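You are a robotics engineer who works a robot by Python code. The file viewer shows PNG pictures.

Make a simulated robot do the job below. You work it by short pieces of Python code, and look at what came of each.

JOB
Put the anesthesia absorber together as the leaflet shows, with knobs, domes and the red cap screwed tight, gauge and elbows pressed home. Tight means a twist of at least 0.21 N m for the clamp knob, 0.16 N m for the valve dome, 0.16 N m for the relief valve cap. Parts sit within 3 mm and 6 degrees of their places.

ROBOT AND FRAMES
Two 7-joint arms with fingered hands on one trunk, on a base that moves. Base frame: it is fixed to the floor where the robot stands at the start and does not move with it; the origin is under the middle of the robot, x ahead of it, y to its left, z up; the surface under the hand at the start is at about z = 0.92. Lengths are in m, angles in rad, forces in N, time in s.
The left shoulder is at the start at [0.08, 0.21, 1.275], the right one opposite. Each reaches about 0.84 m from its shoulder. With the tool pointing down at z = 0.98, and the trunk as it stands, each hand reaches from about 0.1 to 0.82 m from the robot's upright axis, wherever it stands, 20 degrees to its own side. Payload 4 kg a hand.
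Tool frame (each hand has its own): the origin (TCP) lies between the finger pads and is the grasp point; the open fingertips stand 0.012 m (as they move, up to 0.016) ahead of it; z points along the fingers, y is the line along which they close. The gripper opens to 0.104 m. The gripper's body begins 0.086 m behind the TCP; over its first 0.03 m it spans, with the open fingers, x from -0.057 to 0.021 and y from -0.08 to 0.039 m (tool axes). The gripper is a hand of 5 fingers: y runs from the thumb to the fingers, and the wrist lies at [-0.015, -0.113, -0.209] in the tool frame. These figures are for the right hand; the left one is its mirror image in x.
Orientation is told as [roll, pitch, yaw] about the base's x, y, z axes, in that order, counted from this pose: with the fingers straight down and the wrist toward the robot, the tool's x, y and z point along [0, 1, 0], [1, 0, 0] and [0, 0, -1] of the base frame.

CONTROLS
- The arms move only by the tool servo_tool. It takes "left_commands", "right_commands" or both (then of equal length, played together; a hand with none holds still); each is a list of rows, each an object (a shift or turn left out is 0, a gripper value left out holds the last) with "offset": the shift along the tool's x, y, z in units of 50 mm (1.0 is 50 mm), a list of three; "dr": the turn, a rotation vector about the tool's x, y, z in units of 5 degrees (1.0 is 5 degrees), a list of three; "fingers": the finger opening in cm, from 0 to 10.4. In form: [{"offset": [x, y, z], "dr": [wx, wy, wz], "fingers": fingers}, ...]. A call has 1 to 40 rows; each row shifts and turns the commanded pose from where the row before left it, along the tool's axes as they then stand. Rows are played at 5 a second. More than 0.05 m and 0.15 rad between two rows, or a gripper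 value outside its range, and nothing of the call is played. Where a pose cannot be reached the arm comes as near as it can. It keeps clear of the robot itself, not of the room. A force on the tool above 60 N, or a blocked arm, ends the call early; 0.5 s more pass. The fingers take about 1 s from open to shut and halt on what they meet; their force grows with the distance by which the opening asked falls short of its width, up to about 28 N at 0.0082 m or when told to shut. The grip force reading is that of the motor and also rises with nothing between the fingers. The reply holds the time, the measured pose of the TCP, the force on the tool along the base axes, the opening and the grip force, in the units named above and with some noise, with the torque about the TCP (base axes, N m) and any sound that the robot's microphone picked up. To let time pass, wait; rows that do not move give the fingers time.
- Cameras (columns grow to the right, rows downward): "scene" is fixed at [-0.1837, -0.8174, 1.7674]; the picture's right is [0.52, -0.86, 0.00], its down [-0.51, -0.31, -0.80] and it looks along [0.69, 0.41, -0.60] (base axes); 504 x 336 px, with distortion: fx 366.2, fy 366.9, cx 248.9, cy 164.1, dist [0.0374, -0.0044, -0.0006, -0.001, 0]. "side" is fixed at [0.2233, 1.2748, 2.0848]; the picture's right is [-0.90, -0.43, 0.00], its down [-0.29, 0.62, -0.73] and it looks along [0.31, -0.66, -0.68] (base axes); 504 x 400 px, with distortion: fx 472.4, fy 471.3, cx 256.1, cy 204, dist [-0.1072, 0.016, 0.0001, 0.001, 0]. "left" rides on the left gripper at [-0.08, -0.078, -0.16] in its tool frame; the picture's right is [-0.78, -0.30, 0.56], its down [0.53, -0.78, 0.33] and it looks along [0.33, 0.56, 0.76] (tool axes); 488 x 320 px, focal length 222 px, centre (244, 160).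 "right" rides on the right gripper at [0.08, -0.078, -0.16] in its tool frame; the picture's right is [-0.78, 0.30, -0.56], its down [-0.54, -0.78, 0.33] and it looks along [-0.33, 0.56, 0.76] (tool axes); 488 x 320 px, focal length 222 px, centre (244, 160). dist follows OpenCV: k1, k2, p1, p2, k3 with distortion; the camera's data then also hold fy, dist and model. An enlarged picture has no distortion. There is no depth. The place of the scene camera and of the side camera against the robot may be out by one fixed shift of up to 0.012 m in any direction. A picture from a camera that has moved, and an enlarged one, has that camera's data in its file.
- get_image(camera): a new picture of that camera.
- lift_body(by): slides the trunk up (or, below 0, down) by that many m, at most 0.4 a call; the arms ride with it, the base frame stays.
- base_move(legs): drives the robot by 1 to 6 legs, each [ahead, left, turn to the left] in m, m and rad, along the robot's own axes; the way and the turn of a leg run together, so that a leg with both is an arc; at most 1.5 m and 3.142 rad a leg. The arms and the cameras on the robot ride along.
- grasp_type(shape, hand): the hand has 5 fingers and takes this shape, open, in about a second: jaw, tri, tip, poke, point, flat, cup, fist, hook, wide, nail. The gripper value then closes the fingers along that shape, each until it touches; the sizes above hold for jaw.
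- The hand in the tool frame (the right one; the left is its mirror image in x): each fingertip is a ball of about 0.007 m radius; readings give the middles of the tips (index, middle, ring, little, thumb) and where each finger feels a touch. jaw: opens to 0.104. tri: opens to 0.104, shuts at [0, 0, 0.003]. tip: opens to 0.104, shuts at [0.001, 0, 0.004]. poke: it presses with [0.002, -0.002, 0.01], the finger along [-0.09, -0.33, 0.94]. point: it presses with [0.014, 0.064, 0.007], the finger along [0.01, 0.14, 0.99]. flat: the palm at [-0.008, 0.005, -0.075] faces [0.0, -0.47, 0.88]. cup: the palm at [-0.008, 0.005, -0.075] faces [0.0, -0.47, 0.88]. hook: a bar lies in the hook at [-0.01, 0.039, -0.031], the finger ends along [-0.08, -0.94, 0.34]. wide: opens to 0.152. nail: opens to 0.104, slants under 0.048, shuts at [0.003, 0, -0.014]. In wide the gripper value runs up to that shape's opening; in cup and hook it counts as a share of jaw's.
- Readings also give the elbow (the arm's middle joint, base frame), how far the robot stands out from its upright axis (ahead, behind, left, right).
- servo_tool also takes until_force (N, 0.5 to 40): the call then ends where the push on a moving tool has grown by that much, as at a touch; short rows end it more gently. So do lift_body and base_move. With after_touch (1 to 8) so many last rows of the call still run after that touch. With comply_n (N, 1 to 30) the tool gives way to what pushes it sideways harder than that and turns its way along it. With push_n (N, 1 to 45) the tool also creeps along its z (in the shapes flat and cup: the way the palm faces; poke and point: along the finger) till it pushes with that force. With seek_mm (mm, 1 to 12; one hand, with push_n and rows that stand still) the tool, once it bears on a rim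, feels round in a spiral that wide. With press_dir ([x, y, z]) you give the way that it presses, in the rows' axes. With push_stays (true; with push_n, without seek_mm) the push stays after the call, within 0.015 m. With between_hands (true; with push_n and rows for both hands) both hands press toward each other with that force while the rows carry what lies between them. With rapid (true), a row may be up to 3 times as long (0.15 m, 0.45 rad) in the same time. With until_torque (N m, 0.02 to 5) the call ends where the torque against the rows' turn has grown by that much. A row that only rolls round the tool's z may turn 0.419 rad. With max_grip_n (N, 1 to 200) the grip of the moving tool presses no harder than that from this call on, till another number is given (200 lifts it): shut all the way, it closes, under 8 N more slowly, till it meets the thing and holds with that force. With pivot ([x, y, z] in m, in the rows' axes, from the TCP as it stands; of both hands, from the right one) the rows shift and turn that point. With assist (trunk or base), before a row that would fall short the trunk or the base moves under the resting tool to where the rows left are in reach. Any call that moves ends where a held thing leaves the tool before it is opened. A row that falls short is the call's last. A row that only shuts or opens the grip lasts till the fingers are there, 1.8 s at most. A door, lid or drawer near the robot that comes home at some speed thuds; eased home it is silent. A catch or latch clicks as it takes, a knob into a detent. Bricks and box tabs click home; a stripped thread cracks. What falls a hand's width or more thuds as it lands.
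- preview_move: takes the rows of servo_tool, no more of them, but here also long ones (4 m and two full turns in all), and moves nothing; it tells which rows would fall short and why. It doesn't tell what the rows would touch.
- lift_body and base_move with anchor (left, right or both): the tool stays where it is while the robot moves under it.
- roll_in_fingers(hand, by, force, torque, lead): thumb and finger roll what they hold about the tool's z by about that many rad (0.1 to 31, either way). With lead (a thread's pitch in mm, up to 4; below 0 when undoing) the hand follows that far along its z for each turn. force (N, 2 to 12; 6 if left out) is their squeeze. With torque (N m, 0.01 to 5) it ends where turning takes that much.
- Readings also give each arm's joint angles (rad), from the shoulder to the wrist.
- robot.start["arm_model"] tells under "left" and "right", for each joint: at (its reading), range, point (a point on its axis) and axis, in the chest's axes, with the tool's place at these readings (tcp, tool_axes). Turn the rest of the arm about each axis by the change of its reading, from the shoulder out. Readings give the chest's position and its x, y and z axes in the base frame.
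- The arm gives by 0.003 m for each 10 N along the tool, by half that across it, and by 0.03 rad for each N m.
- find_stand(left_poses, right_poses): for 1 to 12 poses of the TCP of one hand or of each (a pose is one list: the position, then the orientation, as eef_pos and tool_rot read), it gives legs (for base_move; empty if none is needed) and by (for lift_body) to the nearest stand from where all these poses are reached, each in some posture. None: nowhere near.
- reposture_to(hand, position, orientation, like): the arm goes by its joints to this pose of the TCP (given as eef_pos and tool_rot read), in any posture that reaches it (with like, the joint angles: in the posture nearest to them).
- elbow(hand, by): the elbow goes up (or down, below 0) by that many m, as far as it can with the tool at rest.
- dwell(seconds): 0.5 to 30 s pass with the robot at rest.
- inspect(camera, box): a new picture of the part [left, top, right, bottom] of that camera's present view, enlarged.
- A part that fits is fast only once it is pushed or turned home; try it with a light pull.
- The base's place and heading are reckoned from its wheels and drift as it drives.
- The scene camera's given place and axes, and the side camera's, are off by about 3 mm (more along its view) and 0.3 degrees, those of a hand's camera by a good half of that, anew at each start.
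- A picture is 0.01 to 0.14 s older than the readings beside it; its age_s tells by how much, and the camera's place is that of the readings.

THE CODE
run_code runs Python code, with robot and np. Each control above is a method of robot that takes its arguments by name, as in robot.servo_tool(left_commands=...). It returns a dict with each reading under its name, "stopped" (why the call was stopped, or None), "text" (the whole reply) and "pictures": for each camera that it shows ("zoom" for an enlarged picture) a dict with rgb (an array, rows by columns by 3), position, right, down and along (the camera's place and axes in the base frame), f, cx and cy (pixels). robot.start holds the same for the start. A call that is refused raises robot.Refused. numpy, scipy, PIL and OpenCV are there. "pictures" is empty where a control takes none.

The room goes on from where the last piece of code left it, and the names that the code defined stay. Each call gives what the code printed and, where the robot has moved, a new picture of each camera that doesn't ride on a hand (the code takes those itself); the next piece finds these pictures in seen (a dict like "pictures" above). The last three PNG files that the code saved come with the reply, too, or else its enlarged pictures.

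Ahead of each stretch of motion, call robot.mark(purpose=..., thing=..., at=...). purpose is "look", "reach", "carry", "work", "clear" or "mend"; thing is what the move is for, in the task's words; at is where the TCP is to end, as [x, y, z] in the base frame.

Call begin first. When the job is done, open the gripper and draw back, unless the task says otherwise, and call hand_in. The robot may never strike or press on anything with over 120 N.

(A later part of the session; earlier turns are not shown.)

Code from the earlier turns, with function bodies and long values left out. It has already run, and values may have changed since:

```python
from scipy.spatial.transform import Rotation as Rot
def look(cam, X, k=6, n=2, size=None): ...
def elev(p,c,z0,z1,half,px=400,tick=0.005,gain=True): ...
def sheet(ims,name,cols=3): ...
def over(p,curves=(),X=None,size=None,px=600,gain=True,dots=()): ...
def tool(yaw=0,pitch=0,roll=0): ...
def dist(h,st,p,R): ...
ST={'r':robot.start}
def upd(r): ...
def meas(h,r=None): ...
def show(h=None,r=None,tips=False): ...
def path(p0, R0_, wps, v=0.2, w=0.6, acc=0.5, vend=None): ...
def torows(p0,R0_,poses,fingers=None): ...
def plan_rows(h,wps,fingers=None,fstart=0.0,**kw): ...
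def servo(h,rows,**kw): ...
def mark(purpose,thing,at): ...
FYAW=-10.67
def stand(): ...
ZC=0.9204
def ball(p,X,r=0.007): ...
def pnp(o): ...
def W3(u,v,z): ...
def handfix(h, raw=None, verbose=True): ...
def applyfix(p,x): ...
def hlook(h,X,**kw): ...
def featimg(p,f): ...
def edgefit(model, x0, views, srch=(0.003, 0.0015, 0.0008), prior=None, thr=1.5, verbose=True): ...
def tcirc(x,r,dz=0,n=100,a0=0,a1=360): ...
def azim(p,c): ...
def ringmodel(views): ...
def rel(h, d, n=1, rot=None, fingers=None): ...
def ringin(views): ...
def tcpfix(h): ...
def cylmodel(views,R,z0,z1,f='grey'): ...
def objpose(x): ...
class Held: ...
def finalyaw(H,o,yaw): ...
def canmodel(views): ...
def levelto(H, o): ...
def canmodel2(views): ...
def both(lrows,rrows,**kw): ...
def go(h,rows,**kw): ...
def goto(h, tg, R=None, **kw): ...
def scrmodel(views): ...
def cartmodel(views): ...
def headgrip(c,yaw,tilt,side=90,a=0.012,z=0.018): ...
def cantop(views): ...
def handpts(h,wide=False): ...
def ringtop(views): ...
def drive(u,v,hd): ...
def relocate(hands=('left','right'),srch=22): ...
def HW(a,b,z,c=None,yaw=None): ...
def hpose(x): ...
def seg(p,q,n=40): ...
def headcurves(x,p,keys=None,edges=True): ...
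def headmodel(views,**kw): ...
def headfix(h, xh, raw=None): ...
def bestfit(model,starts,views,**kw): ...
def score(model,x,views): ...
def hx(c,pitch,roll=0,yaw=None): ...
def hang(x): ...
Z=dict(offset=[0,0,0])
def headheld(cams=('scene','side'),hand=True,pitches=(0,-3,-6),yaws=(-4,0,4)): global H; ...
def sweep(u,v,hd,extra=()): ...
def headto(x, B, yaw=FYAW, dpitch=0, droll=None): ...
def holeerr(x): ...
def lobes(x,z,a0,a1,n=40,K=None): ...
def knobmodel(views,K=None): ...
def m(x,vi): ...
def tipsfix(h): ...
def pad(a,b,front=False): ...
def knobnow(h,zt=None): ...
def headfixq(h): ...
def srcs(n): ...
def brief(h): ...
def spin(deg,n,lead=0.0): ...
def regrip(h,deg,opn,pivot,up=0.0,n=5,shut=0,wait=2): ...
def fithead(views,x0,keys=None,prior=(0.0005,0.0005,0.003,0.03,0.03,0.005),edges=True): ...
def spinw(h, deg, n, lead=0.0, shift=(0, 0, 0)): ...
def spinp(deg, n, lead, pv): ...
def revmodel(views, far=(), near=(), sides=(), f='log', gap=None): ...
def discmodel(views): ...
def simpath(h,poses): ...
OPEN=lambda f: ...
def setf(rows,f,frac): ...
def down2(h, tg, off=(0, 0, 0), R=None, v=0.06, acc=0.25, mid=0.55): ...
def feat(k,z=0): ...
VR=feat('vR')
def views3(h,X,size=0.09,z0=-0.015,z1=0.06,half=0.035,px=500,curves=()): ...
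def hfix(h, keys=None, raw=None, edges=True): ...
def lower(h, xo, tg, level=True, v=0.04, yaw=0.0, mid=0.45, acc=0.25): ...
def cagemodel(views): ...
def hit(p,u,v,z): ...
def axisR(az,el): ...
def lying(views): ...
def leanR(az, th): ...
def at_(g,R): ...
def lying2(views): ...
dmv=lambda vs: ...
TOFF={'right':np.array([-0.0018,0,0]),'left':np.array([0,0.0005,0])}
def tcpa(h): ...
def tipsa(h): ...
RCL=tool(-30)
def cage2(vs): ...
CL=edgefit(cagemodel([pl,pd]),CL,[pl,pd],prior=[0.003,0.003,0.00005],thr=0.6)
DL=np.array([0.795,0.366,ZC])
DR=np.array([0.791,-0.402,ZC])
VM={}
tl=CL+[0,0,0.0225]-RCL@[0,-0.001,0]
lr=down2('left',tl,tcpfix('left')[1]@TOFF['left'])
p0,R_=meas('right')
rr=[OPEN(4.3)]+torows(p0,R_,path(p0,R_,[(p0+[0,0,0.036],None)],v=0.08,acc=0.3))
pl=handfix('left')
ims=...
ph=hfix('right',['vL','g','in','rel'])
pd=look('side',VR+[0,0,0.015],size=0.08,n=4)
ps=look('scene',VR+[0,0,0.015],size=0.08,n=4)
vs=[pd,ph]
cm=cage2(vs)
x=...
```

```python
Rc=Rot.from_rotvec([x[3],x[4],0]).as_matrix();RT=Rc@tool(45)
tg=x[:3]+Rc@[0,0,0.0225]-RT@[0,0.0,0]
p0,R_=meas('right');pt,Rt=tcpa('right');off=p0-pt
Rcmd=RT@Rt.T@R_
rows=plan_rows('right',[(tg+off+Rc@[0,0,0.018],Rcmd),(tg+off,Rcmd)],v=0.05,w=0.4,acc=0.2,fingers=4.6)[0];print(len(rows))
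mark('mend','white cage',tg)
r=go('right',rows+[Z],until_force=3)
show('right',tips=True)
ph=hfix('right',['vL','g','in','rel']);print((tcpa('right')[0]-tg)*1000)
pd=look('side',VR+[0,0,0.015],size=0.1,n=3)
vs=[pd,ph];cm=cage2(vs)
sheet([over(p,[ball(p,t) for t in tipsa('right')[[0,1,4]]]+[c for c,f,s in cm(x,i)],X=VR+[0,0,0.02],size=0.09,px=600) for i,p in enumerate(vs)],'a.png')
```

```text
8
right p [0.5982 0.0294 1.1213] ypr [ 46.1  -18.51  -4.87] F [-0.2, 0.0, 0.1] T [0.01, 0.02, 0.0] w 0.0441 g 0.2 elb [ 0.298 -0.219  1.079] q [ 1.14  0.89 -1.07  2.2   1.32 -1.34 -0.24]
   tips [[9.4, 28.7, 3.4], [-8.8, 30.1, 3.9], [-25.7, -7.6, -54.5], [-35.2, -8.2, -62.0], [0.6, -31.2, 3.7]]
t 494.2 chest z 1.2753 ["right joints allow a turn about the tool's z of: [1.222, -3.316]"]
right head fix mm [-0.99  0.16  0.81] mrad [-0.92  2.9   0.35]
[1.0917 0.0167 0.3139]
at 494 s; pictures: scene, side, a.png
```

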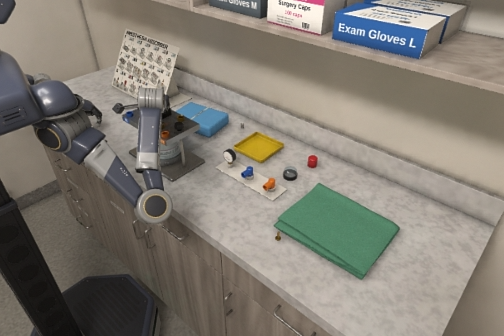

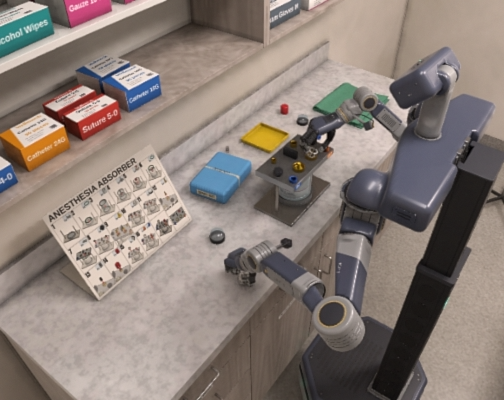

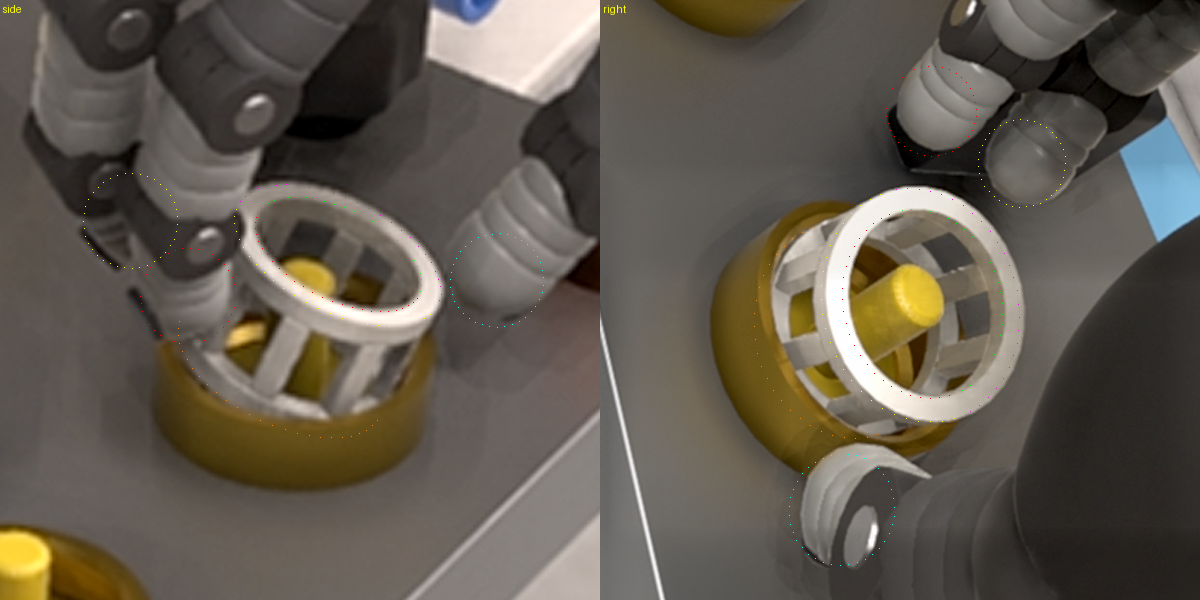

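```python
TOFF['left']=np.array([0.001,0.0005,0])
r=both([OPEN(0),Z,Z],[OPEN(0),Z,Z],max_grip_n=7)
show(tips=True)
ph=hfix('right',['vL','g','in','rel'])
pd=look('side',VR+[0,0,0.015],size=0.1,n=3)
vs=[pd,ph];cm=cage2(vs)
x=bestfit(cm,[x,x+[0,0,0,-0.05,0.08],x+[0,0,0.001,0.03,-0.05]],vs,prior=[0.003,0.003,0.003,0.2,0.2],thr=1.0,srch=(0.003,0.002,0.0012,0.0008))
print('cage-seat mm',(x[:3]-VR)*1000,'tilt',np.degrees(x[3:]))
pl=hlook('left',CL+[0,0,0.02],size=0.08)
sheet([over(p,[c for c,f,s in cm(x,i)],X=VR+[0,0,0.02],size=0.08,px=500) for i,p in enumerate(vs)]+[over(pl,[c for c,f,s in cagemodel([pl])(CL,0)],X=CL+[0,0,0.02],size=0.08,px=500)],'a.png')
```

```text
left p [0.6345 0.4835 0.9432] ypr [-30.39  -0.11  -0.06] F [0.0, -1.0, 0.5] T [0.01, -0.01, -0.02] w 0.0288 g 5.2 elb [0.295 0.709 1.224] q [ 1.83  1.37 -1.98  2.05  1.22 -0.66 -0.05]
   tips [[-9.2, 18.0, 3.5], [8.7, 19.4, 3.9], [25.5, -7.5, -60.4], [36.3, -8.4, -65.6], [-0.1, -24.0, 3.0]]
right p [0.5978 0.0296 1.1214] ypr [ 46.1  -18.51  -4.87] F [-1.0, 0.8, 0.3] T [0.0, 0.04, 0.02] w 0.0263 g 5.3 elb [ 0.298 -0.219  1.079] q [ 1.14  0.89 -1.07  2.2   1.32 -1.34 -0.24]
   tips [[9.6, 18.3, 3.8], [-9.4, 18.3, 4.3], [-24.0, -6.5, -63.4], [-37.3, -6.3, -68.7], [-0.1, -23.2, 3.6]]
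t 496.1 chest z 1.2753 ['left_mean force: [0.08, -0.12, 0.0]', 'left_touch: [[-0.0066, 0.0129, 0.004], [0.0081, 0.0139, 0.0038], -, -, [0.001, -0.0189, 0.0028]]', 'right_mean force: [-0.05, 0.26, -0.14]', 'right_touch: [[0.0073, 0.0136, 0.0041], [-0.008, 0.0141, 0.0041], -, -, [-0.0014, -0.0179, 0.0023]]', "left joints allow a turn about the tool's z of: [3.316, -1.571]", "right joints allow a turn about the tool's z of: [1.222, -3.316]"]
right head fix mm [-1.07  0.01  0.88] mrad [-0.54  2.52  0.55]
scores [np.float32(12.0), np.float32(11.99), np.float32(11.99)] [ 0.604   0.0315  1.1011  0.1569 -0.2715]
cage-seat mm [2.4729 0.2312 8.0235] tilt [  8.9897 -15.5537]
at 496 s; pictures: scene, side, a.png
```

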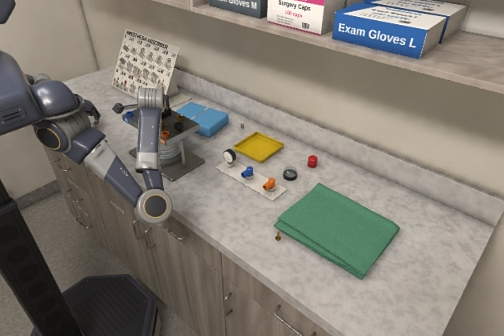

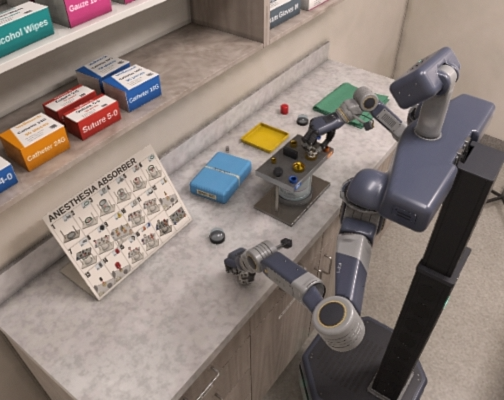

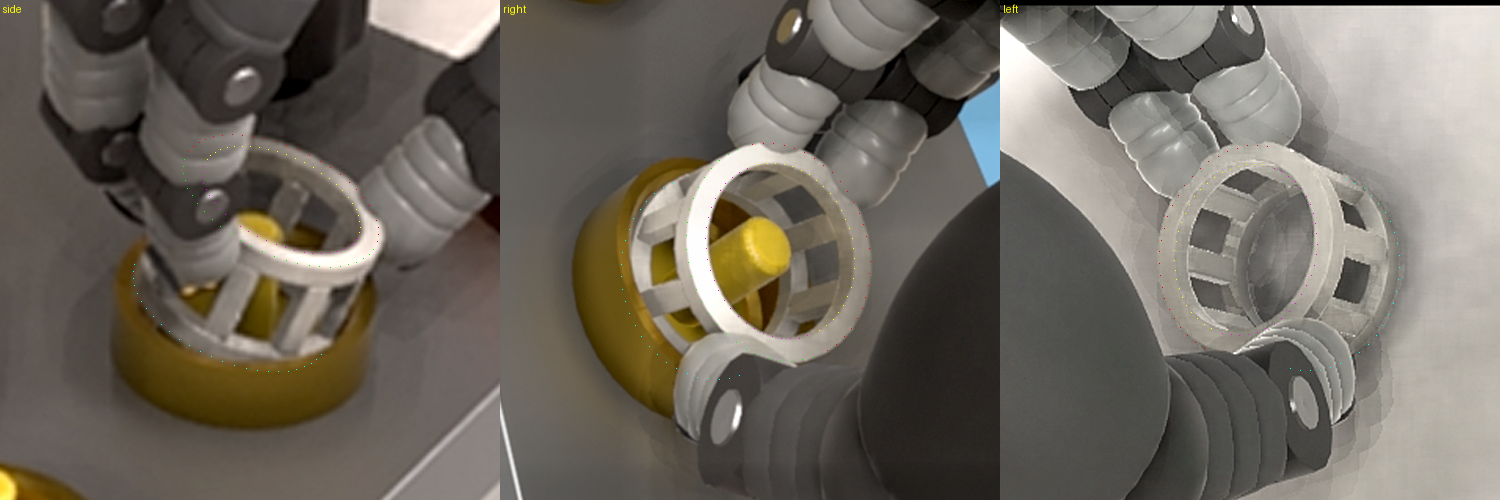

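```python
def heldpose(h,xo,xn):
    # commanded pose that takes the held thing from fitted pose xo to xn (pos + tilt rotvec xy)
    p0,R_=meas(h);pt,Rt=tcpfix(h)
    dR=Rot.from_rotvec([xn[3],xn[4],0]).as_matrix()@Rot.from_rotvec([-xo[3],-xo[4],0]).as_matrix()
    return (p0-pt+np.asarray(xn[:3])+dR@(pt-xo[:3]),dR@R_)
w=[heldpose('right',x,np.r_[VR+[0.0012,0,0.0125],x[3:]*0.7]),heldpose('right',x,np.r_[VR+[0,0,0.0145],0,0])]
rows=plan_rows('right',w,v=0.025,w=0.3,acc=0.1)[0];print(len(rows))
r=go('right',rows+[Z],until_force=4)
show('right')
def fitcage(h,S_,z,keys):
    ph=hfix(h,keys);V=[look(cam,S_+[0,0,0.02],size=0.1,n=3) for cam in(('side',) if h=='right' else ('scene','side'))]
    vs=V+[ph];cm=cage2(vs)
    x=bestfit(cm,[np.r_[S_+[i,j,k],0,0] for k in z for i,j in((0,0),(0.002,0),(-0.002,0),(0,0.002),(0,-0.002))],vs,prior=[0.003,0.003,0.003,0.1,0.1],thr=1.0,srch=(0.002,0.0012,0.0008))
    print('cage-seat mm',(x[:3]-S_)*1000,'tilt',np.degrees(x[3:]))
    sheet([over(p,[c for c,f,s in cm(x,i)],X=S_+[0,0,0.02],size=0.08,px=500) for i,p in enumerate(vs)],'a.png');return x
x=fitcage('right',VR,[0.0145],['vL','g','in','rel'])
```

```text
7
right p [0.6011 0.0322 1.1303] ypr [45.18 -1.15 -0.17] F [-1.2, -0.1, -0.9] T [0.03, 0.01, 0.0] w 0.0259 g 4.8 elb [ 0.375 -0.251  1.155] q [ 0.89  1.2  -1.02  2.03  1.42 -1.54  0.01]
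t 497.8 chest z 1.2753 ['left_touch: [[-0.0069, 0.0136, 0.005], [0.0071, 0.0138, 0.0041], -, -, [0.0015, -0.0175, 0.0033]]', 'right_touch: [[0.0069, 0.0128, 0.0039], [-0.0067, 0.0142, 0.0045], -, -, [-0.0009, -0.018, 0.0028]]', "right joints allow a turn about the tool's z of: [2.269, -2.793]"]
right head fix mm [-1.36  1.43  0.42] mrad [0.44 0.84 0.33]
scores [np.float32(13.46), np.float32(13.46), np.float32(13.45), np.float32(9.99), np.float32(8.92)] [ 0.6009  0.03    1.1074 -0.0013 -0.0102]
cage-seat mm [-0.6318 -1.2443 14.2615] tilt [-0.076  -0.5852]
at 498 s; pictures: scene, side, a.png
```

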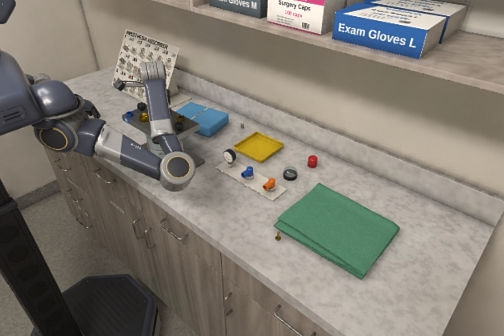

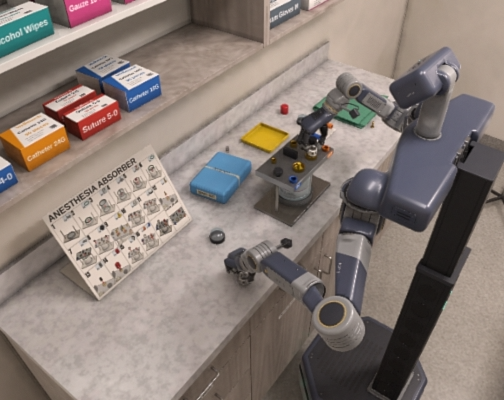

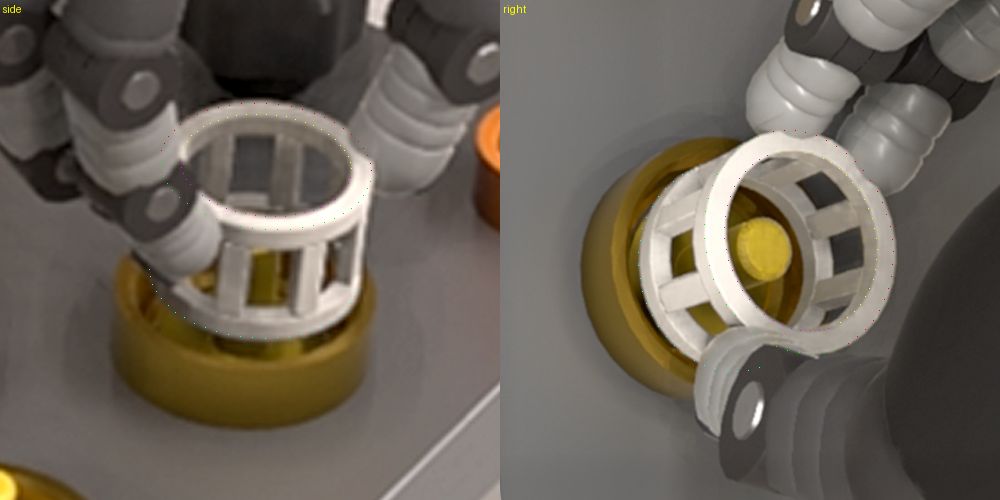

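```python
rows=lower('right',x,VR+[0,0,0.0022],v=0.02,mid=0.2)
mark('carry','white cage',VR+[0,0,0.026])
r=servo('right',rows,until_force=2.5)
show('right',tips=True)
x=fitcage('right',VR,[0.003,0.006],['vL','g','in','rel'])
if abs(x[2]-VR[2]-0.0035)<0.0015 and np.hypot(x[3],x[4])<0.06:
    mark('clear','white cage',VR+[0,0,0.06])
    r=servo('right',[OPEN(4.4),Z]);show('right',tips=True)
    x=fitcage('right',VR,[0.003,0.006],['vL','g','in','rel'])
```

```text
STOPPED: stopped in row 4 (right hand): the force on the tool changed by as much as was asked; the commanded pose now lies on the row's line, as far along as the tool got
right p [0.6043 0.0337 1.1264] ypr [45.24 -1.32  0.34] F [0.4, -0.7, -0.3] T [-0.04, 0.02, 0.01] w 0.0259 g 5.2 elb [ 0.373 -0.249  1.158] q [ 0.9   1.2  -1.04  2.03  1.42 -1.52  0.01]
   tips [[9.0, 17.5, 3.9], [-8.4, 18.2, 4.2], [-25.2, -3.6, -64.0], [-36.9, -5.9, -70.7], [-0.1, -23.1, 3.2]]
t 499.1 chest z 1.2727 ['left_touch: [[-0.0084, 0.013, 0.0044], [0.0066, 0.0142, 0.0042], -, -, [0.0006, -0.0177, 0.0026]]', 'right_touch: [[0.0079, 0.0134, 0.0034], [-0.008, 0.0147, 0.0039], -, -, [-0.0012, -0.0182, 0.0028]]', "right joints allow a turn about the tool's z of: [2.443, -2.967]", "stopped in row 4 (right hand): the force on the tool changed by as much as was asked; the commanded pose now lies on the row's line, as far along as the tool got"]
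right head fix mm [-0.92  0.61  0.03] mrad [-1.07  3.04  0.72]
scores [np.float32(9.27), np.float32(9.16), np.float32(9.0), np.float32(8.54), np.float32(8.41), np.float32(7.83), np.float32(7.71), np.float32(7.68), np.float32(6.92), np.float32(6.89)] [ 0.5996  0.0329  1.1023  0.002  -0.023 ]
cage-seat mm [-1.9175  1.6761  9.218 ] tilt [ 0.1174 -1.3199]
at 499 s; pictures: scene, side, a.png
```

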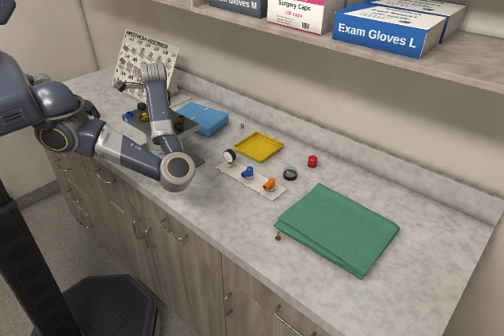

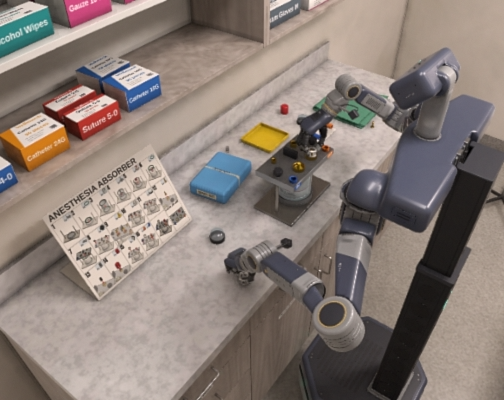

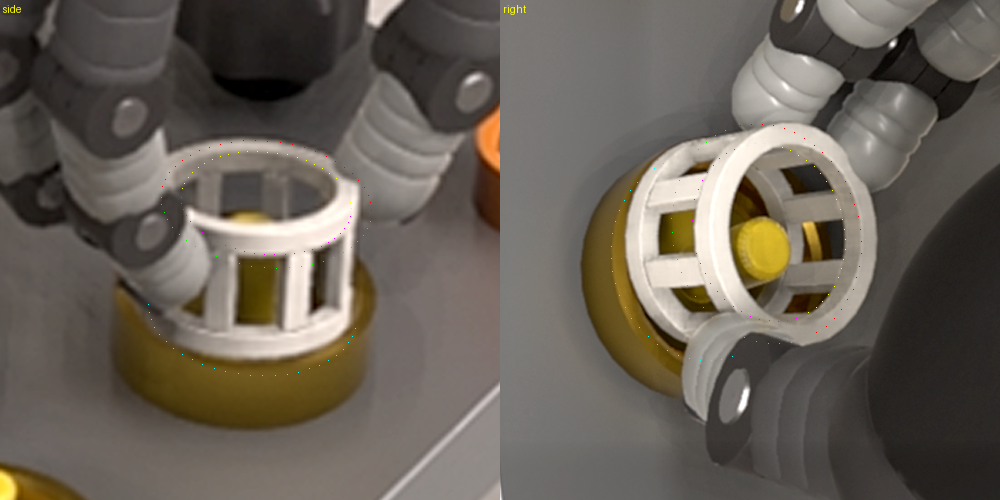

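```python
x=fitcage('right',VR,[0.0105,0.0125],['vL','g','in','rel'])
```

```text
right head fix mm [-1.    0.48 -0.08] mrad [-0.56  2.61  0.66]
scores [np.float32(13.09), np.float32(11.78), np.float32(10.58), np.float32(10.56), np.float32(10.51), np.float32(9.89), np.float32(9.77), np.float32(9.3), np.float32(8.77), np.float32(8.16)] [0.6008 0.0344 1.1036 0.1396 0.092 ]
cage-seat mm [-0.7832  3.1203 10.5005] tilt [8.0005 5.2703]
at 499 s; pictures: a.png
```

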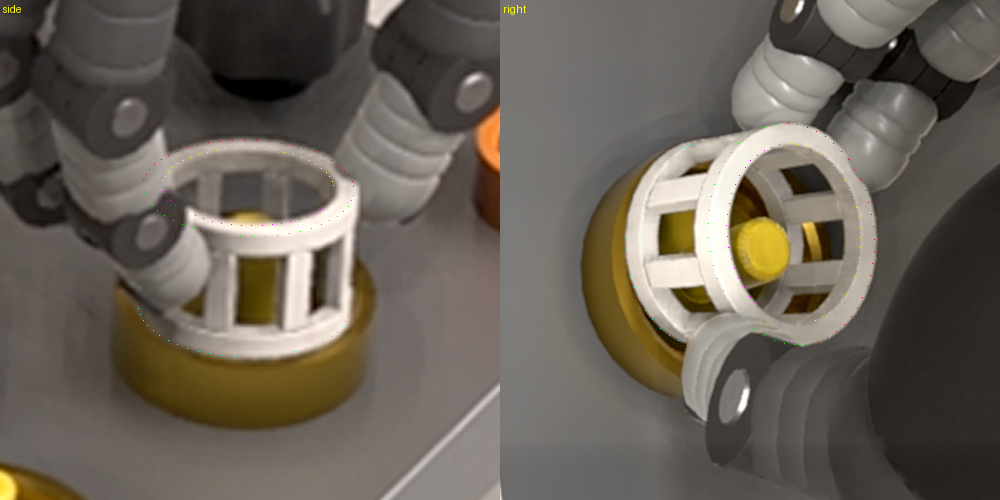

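```python
mark('mend','white cage',VR+[0,0,0.036])
w=[heldpose('right',x,np.r_[VR+[-0.0006,0.0022,0.0135],x[3:]*0.75]),heldpose('right',x,np.r_[VR+[0,0,0.0138],0,0])]
rows=plan_rows('right',w,v=0.02,w=0.25,acc=0.1)[0];print(len(rows))
r=go('right',rows+[Z],max_grip_n=11)
show('right',tips=True)
x=fitcage('right',VR,[0.0138],['vL','g','in','rel'])
```

```text
5
right p [0.6018 0.0342 1.1277] ypr [45.18  0.69 -9.  ] F [-0.1, -0.8, -1.2] T [-0.01, 0.02, 0.0] w 0.0249 g 7.7 elb [ 0.384 -0.251  1.173] q [ 0.87  1.27 -1.07  2.11  1.31 -1.54  0.07]
   tips [[8.5, 19.5, 3.8], [-8.4, 18.2, 4.2], [-25.2, -3.6, -64.0], [-37.0, -4.9, -71.4], [-0.1, -23.1, 3.2]]
t 500.6 chest z 1.2727 ['left_touch: [[-0.0074, 0.0126, 0.0048], [0.0072, 0.0142, 0.0033], -, -, [0.0014, -0.0177, 0.0025]]', 'right_touch: [[0.0068, 0.0136, 0.0031], [-0.007, 0.0144, 0.0042], -, -, [-0.0011, -0.0176, 0.0036]]', "right joints allow a turn about the tool's z of: [1.92, -2.793]"]
right head fix mm [-1.52  0.3   1.11] mrad [0.4  1.76 0.49]
scores [np.float32(12.81), np.float32(12.79), np.float32(12.79), np.float32(12.78), np.float32(11.88)] [0.6008 0.0325 1.1067 0.0612 0.0336]
cage-seat mm [-0.7953  1.1987 13.5779] tilt [3.5093 1.9263]
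at 501 s; pictures: scene, side, a.png
```

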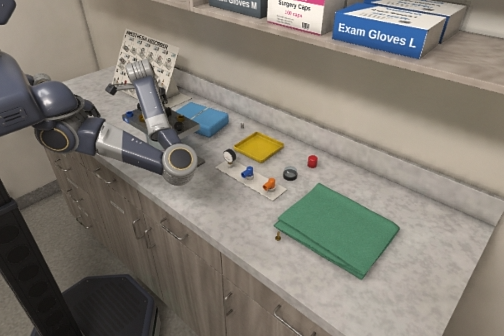

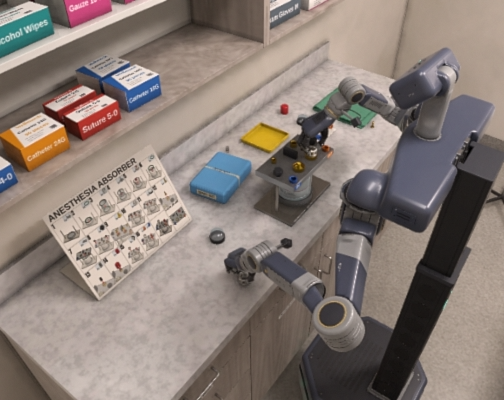

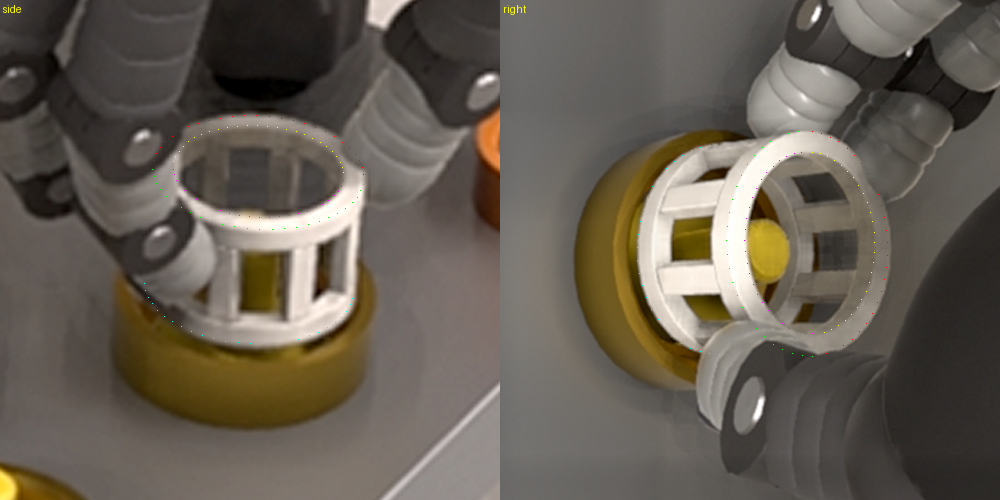

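```python
w=[heldpose('right',x,np.r_[VR+[0,0,0.0132],0,0])]
rows=plan_rows('right',w,v=0.02,w=0.25,acc=0.1)[0];print(len(rows))
r=go('right',rows+[Z])
show('right',tips=True)
x=fitcage('right',VR,[0.0132],['vL','g','in','rel'])
```

```text
3
right p [0.5998 0.0339 1.127 ] ypr [ 45.07   2.23 -12.61] F [-1.1, -0.1, -1.0] T [0.0, 0.04, 0.02] w 0.0241 g 7.7 elb [ 0.392 -0.251  1.182] q [ 0.84  1.3  -1.09  2.14  1.26 -1.55  0.09]
   tips [[8.5, 17.6, 4.1], [-8.4, 18.2, 4.2], [-25.2, -3.6, -64.0], [-37.0, -4.9, -71.4], [-0.1, -23.1, 3.2]]
t 501.5 chest z 1.2728 ['left_touch: [[-0.0066, 0.0128, 0.0046], [0.0076, 0.014, 0.0038], -, -, [0.0014, -0.0179, 0.0027]]', 'right_touch: [[0.0073, 0.014, 0.0031], [-0.008, 0.0143, 0.0041], -, -, [-0.0008, -0.0166, 0.004]]', "right joints allow a turn about the tool's z of: [1.745, -2.793]"]
right head fix mm [-2.56  0.11  0.06] mrad [ 0.16  2.01 -0.31]
scores [np.float32(12.15), np.float32(12.14), np.float32(12.14), np.float32(9.38), np.float32(8.73)] [ 0.6007  0.0307  1.1054 -0.0028  0.0039]
cage-seat mm [-0.8381 -0.5856 12.3033] tilt [-0.16   0.222]
at 502 s; pictures: scene, side, a.png
```

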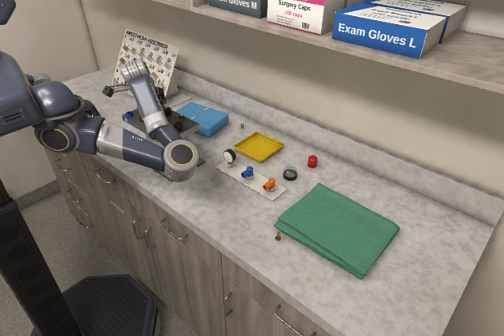

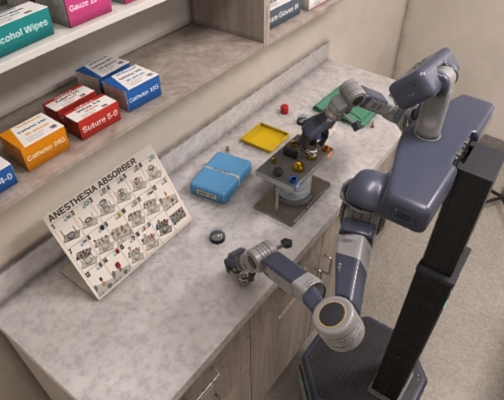

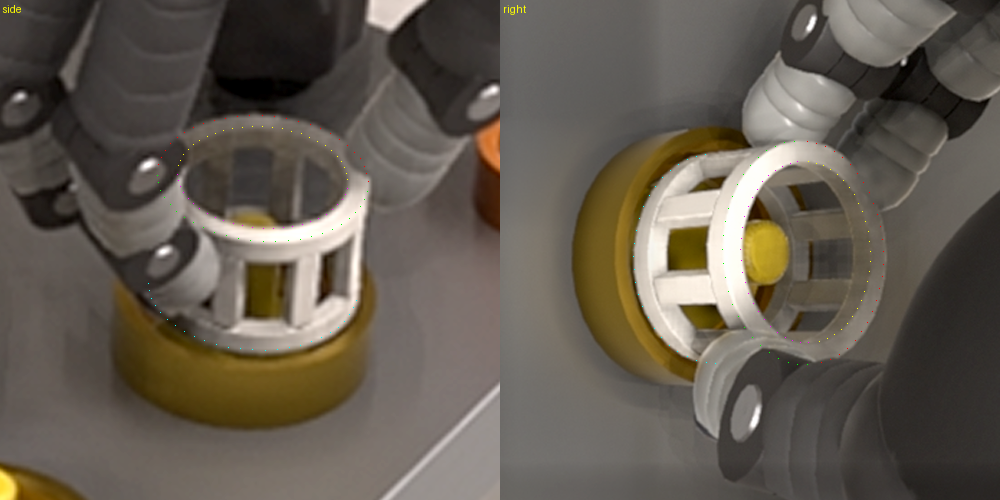

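```python
mark('carry','white cage',VR+[0,0,0.026])
r=servo('right',rel('right',[0.0002,0.0004,-0.0098],5),until_force=3)
show('right',tips=True)
x=fitcage('right',VR,[0.003,0.006,0.01],['vL','g','in','rel'])
```

```text
right p [0.6016 0.0337 1.1178] ypr [ 45.07   2.23 -12.55] F [0.0, -0.1, 3.5] T [0.06, -0.05, 0.0] w 0.0235 g 7.4 elb [ 0.39  -0.254  1.177] q [ 0.85  1.27 -1.12  2.14  1.23 -1.54  0.09]
   tips [[8.5, 17.6, 4.1], [-8.4, 18.2, 4.2], [-25.2, -3.6, -64.0], [-37.0, -4.9, -71.4], [-1.4, -21.5, 3.4]]
t 503.0 chest z 1.2728 ["right joints allow a turn about the tool's z of: [2.094, -2.967]"]
right head fix mm [-2.38  0.14  0.4 ] mrad [0.18 2.68 0.36]
scores [np.float32(10.5), np.float32(10.5), np.float32(10.5), np.float32(10.5), np.float32(10.5), np.float32(8.78), np.float32(8.31), np.float32(7.93), np.float32(7.65), np.float32(7.43), np.float32(6.38), np.float32(6.1), np.float32(5.83), np.float32(5.81), np.float32(5.52)] [ 0.6018  0.0313  1.097  -0.0061 -0.0072]
cage-seat mm [0.2344 0.0627 3.9438] tilt [-0.3492 -0.4101]
at 503 s; pictures: scene, side, a.png
```

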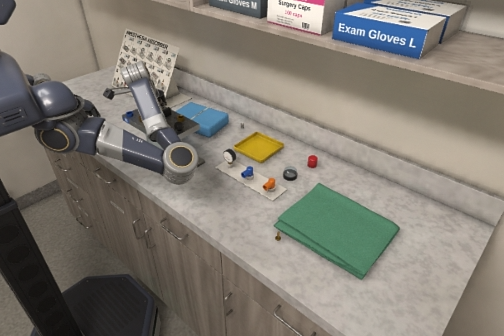

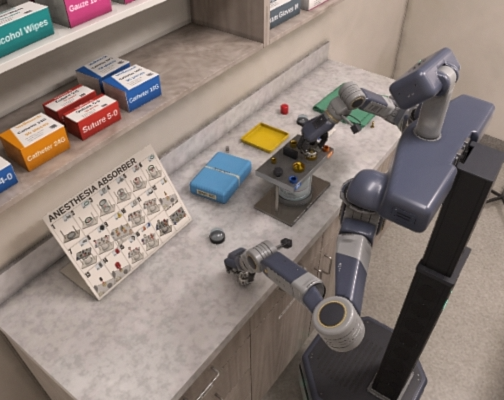

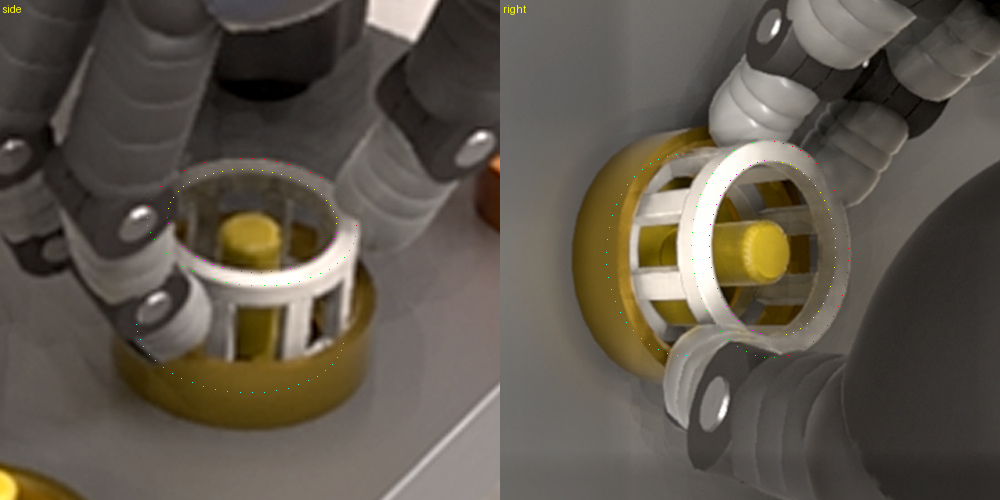

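```python
mark('clear','white cage',VR+[0,0,0.06])
r=servo('right',[OPEN(4.5),Z]);show(tips=True)
x=fitcage('right',VR,[0.004],['vL','g','in','rel'])
def domemodel(vs): return revmodel(vs,far=[],near=[(0.02575,0.0004)],sides=[(0.02575,0.002,0.013),(0.02275,0.019,0.026)],f='log')
def domemodel2(vs): return revmodel(vs,far=[(0.0255,0.0145)],near=[(0.02575,0.0004)],sides=[(0.02575,0.002,0.013)],f='log')
DR=edgefit(domemodel2(VM['r'][:1]),DR,VM['r'][:1],prior=[0.003,0.003,0.00005],thr=0.6)
DL=edgefit(domemodel2(VM['l'][1:]),DL,VM['l'][1:],prior=[0.003,0.003,0.00005],thr=0.6)
st=stand()
for yw in(-45,-35,-25,-15,0): print(yw,round(dist('right',st,DR+[0,0,0.026],tool(FYAW+yw)),3),end=' | ')
```

```text
left p [0.6334 0.4834 0.9453] ypr [-30.39   0.17   0.11] F [-0.4, 0.4, 0.4] T [-0.02, 0.02, 0.0] w 0.0191 g 7.0 elb [0.293 0.71  1.226] q [ 1.82  1.38 -1.97  2.05  1.23 -0.67 -0.04]
   tips [[-7.6, 9.5, 2.8], [8.9, 12.8, 3.7], [24.7, -4.4, -65.4], [37.7, -5.0, -70.1], [-0.3, -12.0, 0.3]]
right p [0.6006 0.0333 1.1198] ypr [ 45.24   1.6  -12.66] F [0.2, 1.1, 3.8] T [-0.01, -0.08, 0.05] w 0.0447 g 0.0 elb [ 0.387 -0.252  1.176] q [ 0.86  1.27 -1.12  2.15  1.23 -1.53  0.08]
   tips [[8.7, 30.7, 4.3], [-8.8, 30.4, 3.7], [-24.7, -6.4, -56.7], [-37.1, -8.4, -62.4], [0.2, -31.1, 3.1]]
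t 504.7 chest z 1.2735 ['left_mean force: [-0.1, -0.21, 3.08]', 'right_mean force: [-1.03, 0.41, 3.23]', "right joints allow a turn about the tool's z of: [2.094, -2.967]"]
right head fix mm [-2.24 -0.26  1.  ] mrad [-0.05  0.9   0.19]
scores [np.float32(12.41), np.float32(12.41), np.float32(12.41), np.float32(12.41), np.float32(7.87)] [ 0.6028  0.0307  1.0971 -0.0077 -0.0079]
cage-seat mm [ 1.2703 -0.6056  3.9926] tilt [-0.4433 -0.4555]
fit [ 0.79   -0.4025  0.9204] n 81 inl 67 sd mm [0.12 0.07 0.05]
fit [0.7909 0.3718 0.9261] n 72 inl 64 sd mm [0.69 1.11 1.41]
-45 0.565 | -35 0.563 | -25 0.565 | -15 0.57 | 0 0.586 |
at 505 s; pictures: scene, side, a.png
```

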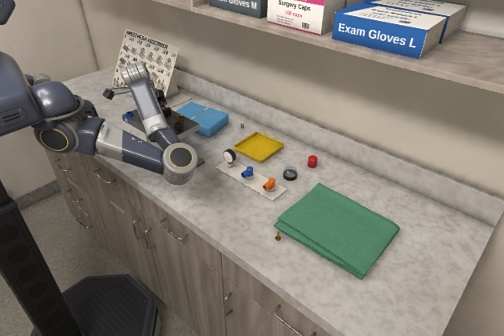

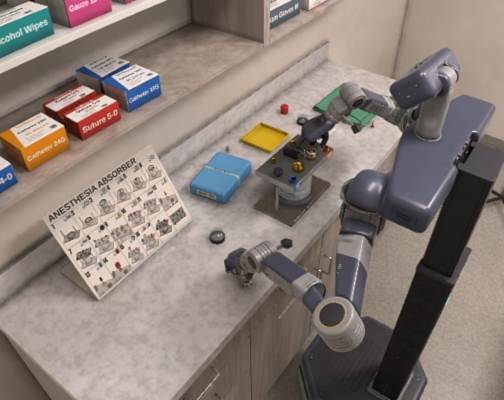

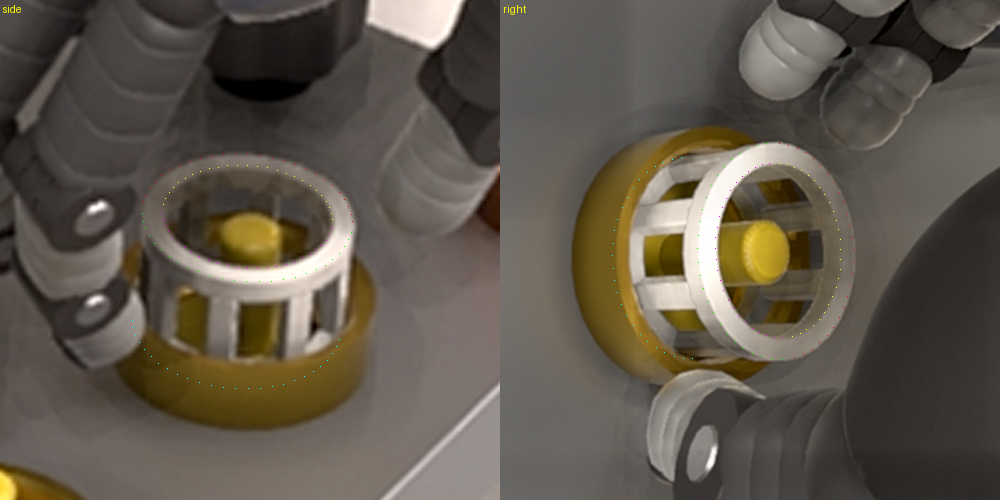

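```python
pl=handfix('left');print(ST['r'].get('left_touch'))
pd=look('side',CL+[0,0,0.02],size=0.12,n=3)
sheet([over(p,[ball(p,t) for t in tipsa('left')[[0,1,4]]]+[c for c,f,s in cagemodel([p])(CL,0)],X=CL+[0,0,0.02],size=0.09,px=700) for p in(pd,pl)],'a.png')
```

```text
left n 62 map-minus-seen mm [-1.27  0.83] mad [0.1 0.1] at [0.84 0.32]
left cam shift mm [-1.15  0.61 -0.69] rot mrad [ 0.17 -1.47  0.05] res 0.08
None
at 505 s; pictures: a.png
```

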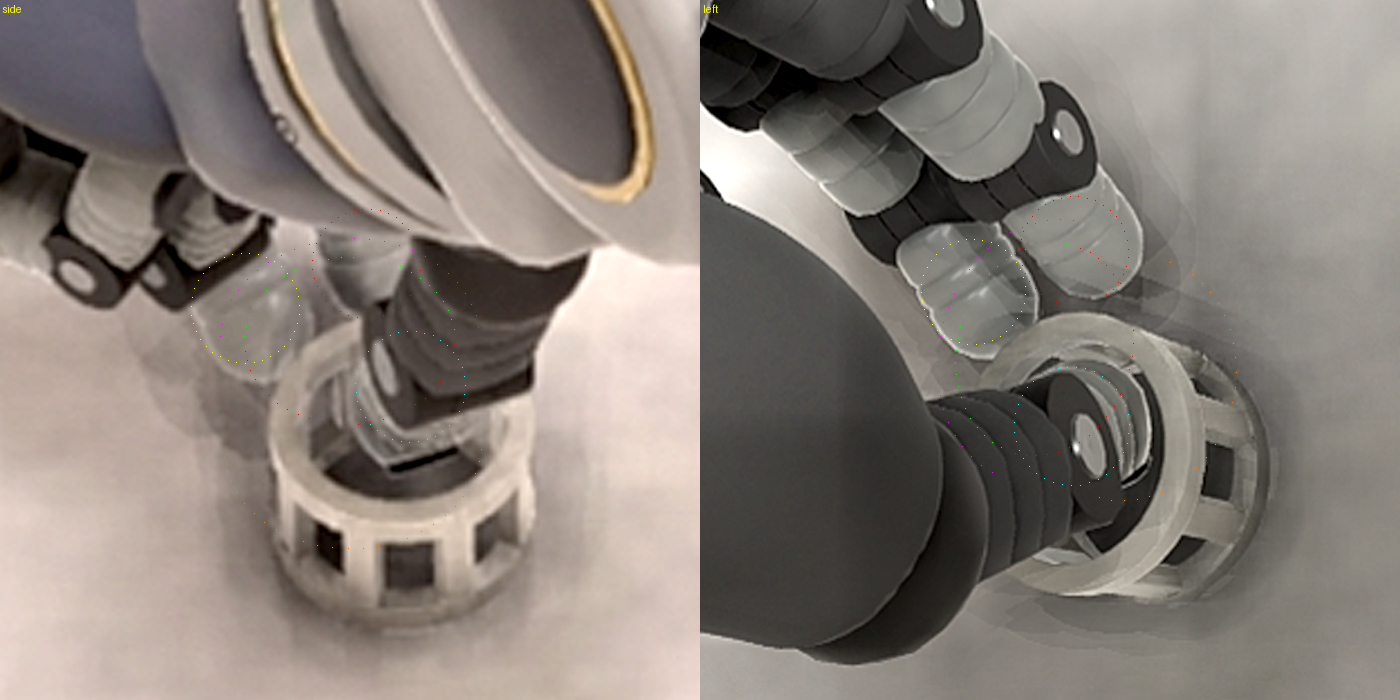

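```python
pl_,Rl_=meas('left');pr_,Rr_=meas('right')
lr=torows(pl_,Rl_,path(pl_,Rl_,[(pl_+[0,0,0.024],None)],v=0.05,acc=0.2));lr[0]['fingers']=1.0
RDR=tool(FYAW-30)
wr=[(pr_+[0,0,0.04],Rr_),(np.array([0.66,-0.13,1.165]),tool(15)),(np.array([0.775,-0.37,1.06]),tool(-35)),(DR+[0,0,0.06],RDR)]
rr=setf(plan_rows('right',wr,v=0.22,w=0.65,acc=0.35)[0],6.8,0.4)
mark('mend','white cage',pl_+[0,0,0.024])
r=both(lr,rr+[Z])
show(tips=True)
pl=handfix('left');pd=look('side',CL+[0,0,0.02],size=0.12,n=3)
vs=[pl,pd]
CL=bestfit(cagemodel(vs),[CL+[i,j,0] for i in(-0.018,-0.014,-0.01) for j in(0.003,0.007,0.011)],vs,prior=[0.005,0.005,0.0002],thr=0.6)
ims=[over(p,[ball(p,t) for t in tipsa('left')[[0,1,4]]]+[c for c,f,s in cagemodel([p])(CL,0)],X=CL+[0,0,0.02],size=0.09,px=500) for p in vs]
pd=look('side',VR+[0,0,0.015],size=0.1,n=2)
ims.append(over(pd,[c for c,f,s in cage2([pd])(VR+[0,0,0.004],0)],X=VR+[0,0,0.015],size=0.08,px=500))
pr=handfix('right');VS=[look(cam,DR+[0,0,0.035],size=0.14,n=2) for cam in('scene','side')]
ims+=[over(p,[ball(p,t) for t in tipsa('right')[[0,1,4]]]+[c for c,f,s in domemodel2([p])(DR,0)],X=DR+[0,0,0.035],size=0.13,px=500) for p in VS+[pr]]
sheet(ims,'a.png')
```

```text
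left p [0.6335 0.4832 0.9665] ypr [-30.33   0.     0.06] F [0.0, -1.5, -0.3] T [-0.01, -0.01, -0.01] w 0.0087 g 0.1 elb [0.298 0.708 1.256] q [ 1.81  1.49 -1.95  2.09  1.31 -0.64 -0.02]
   tips [[-8.3, 11.9, 4.5], [9.5, 11.6, 4.0], [25.3, -8.4, -56.1], [36.2, -7.7, -61.3], [0.0, -13.6, 3.3]]
right p [ 0.7892 -0.404   0.9796] ypr [-40.76   0.29  -0.46] F [-0.6, 0.6, 0.4] T [-0.01, 0.01, -0.01] w 0.0685 g 0.1 elb [ 0.411 -0.236  1.168] q [ 0.76  1.25 -1.05  0.63  0.74 -0.99  0.37]
   tips [[8.8, 40.9, 4.3], [-8.9, 41.3, 4.4], [-24.7, -6.4, -56.7], [-36.4, -8.4, -62.5], [0.2, -41.3, 2.8]]
t 510.3 chest z 1.274 ["left joints allow a turn about the tool's z of: [3.316, -1.571]", "right joints allow a turn about the tool's z of: [0.873, -0.698]"]
left n 120 map-minus-seen mm [-1.65  2.99] mad [0.31 0.22] at [0.83 0.29]
left cam shift mm [ 0.49  1.6  -0.91] rot mrad [1.05 0.76 0.2 ] res 0.13
scores [np.float32(8.08), np.float32(8.08), np.float32(5.28), np.float32(5.25), np.float32(4.84), np.float32(4.82), np.float32(4.68), np.float32(4.43), np.float32(4.02)] [0.6218 0.4934 0.9206]
right n 146 map-minus-seen mm [1.15 1.55] mad [0.46 0.39] at [ 0.86 -0.61]
right cam shift mm [ 0.36  1.11 -0.33] rot mrad [-0.03 -1.9   1.33] res 0.19
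at 510 s; pictures: scene, side, a.png
```

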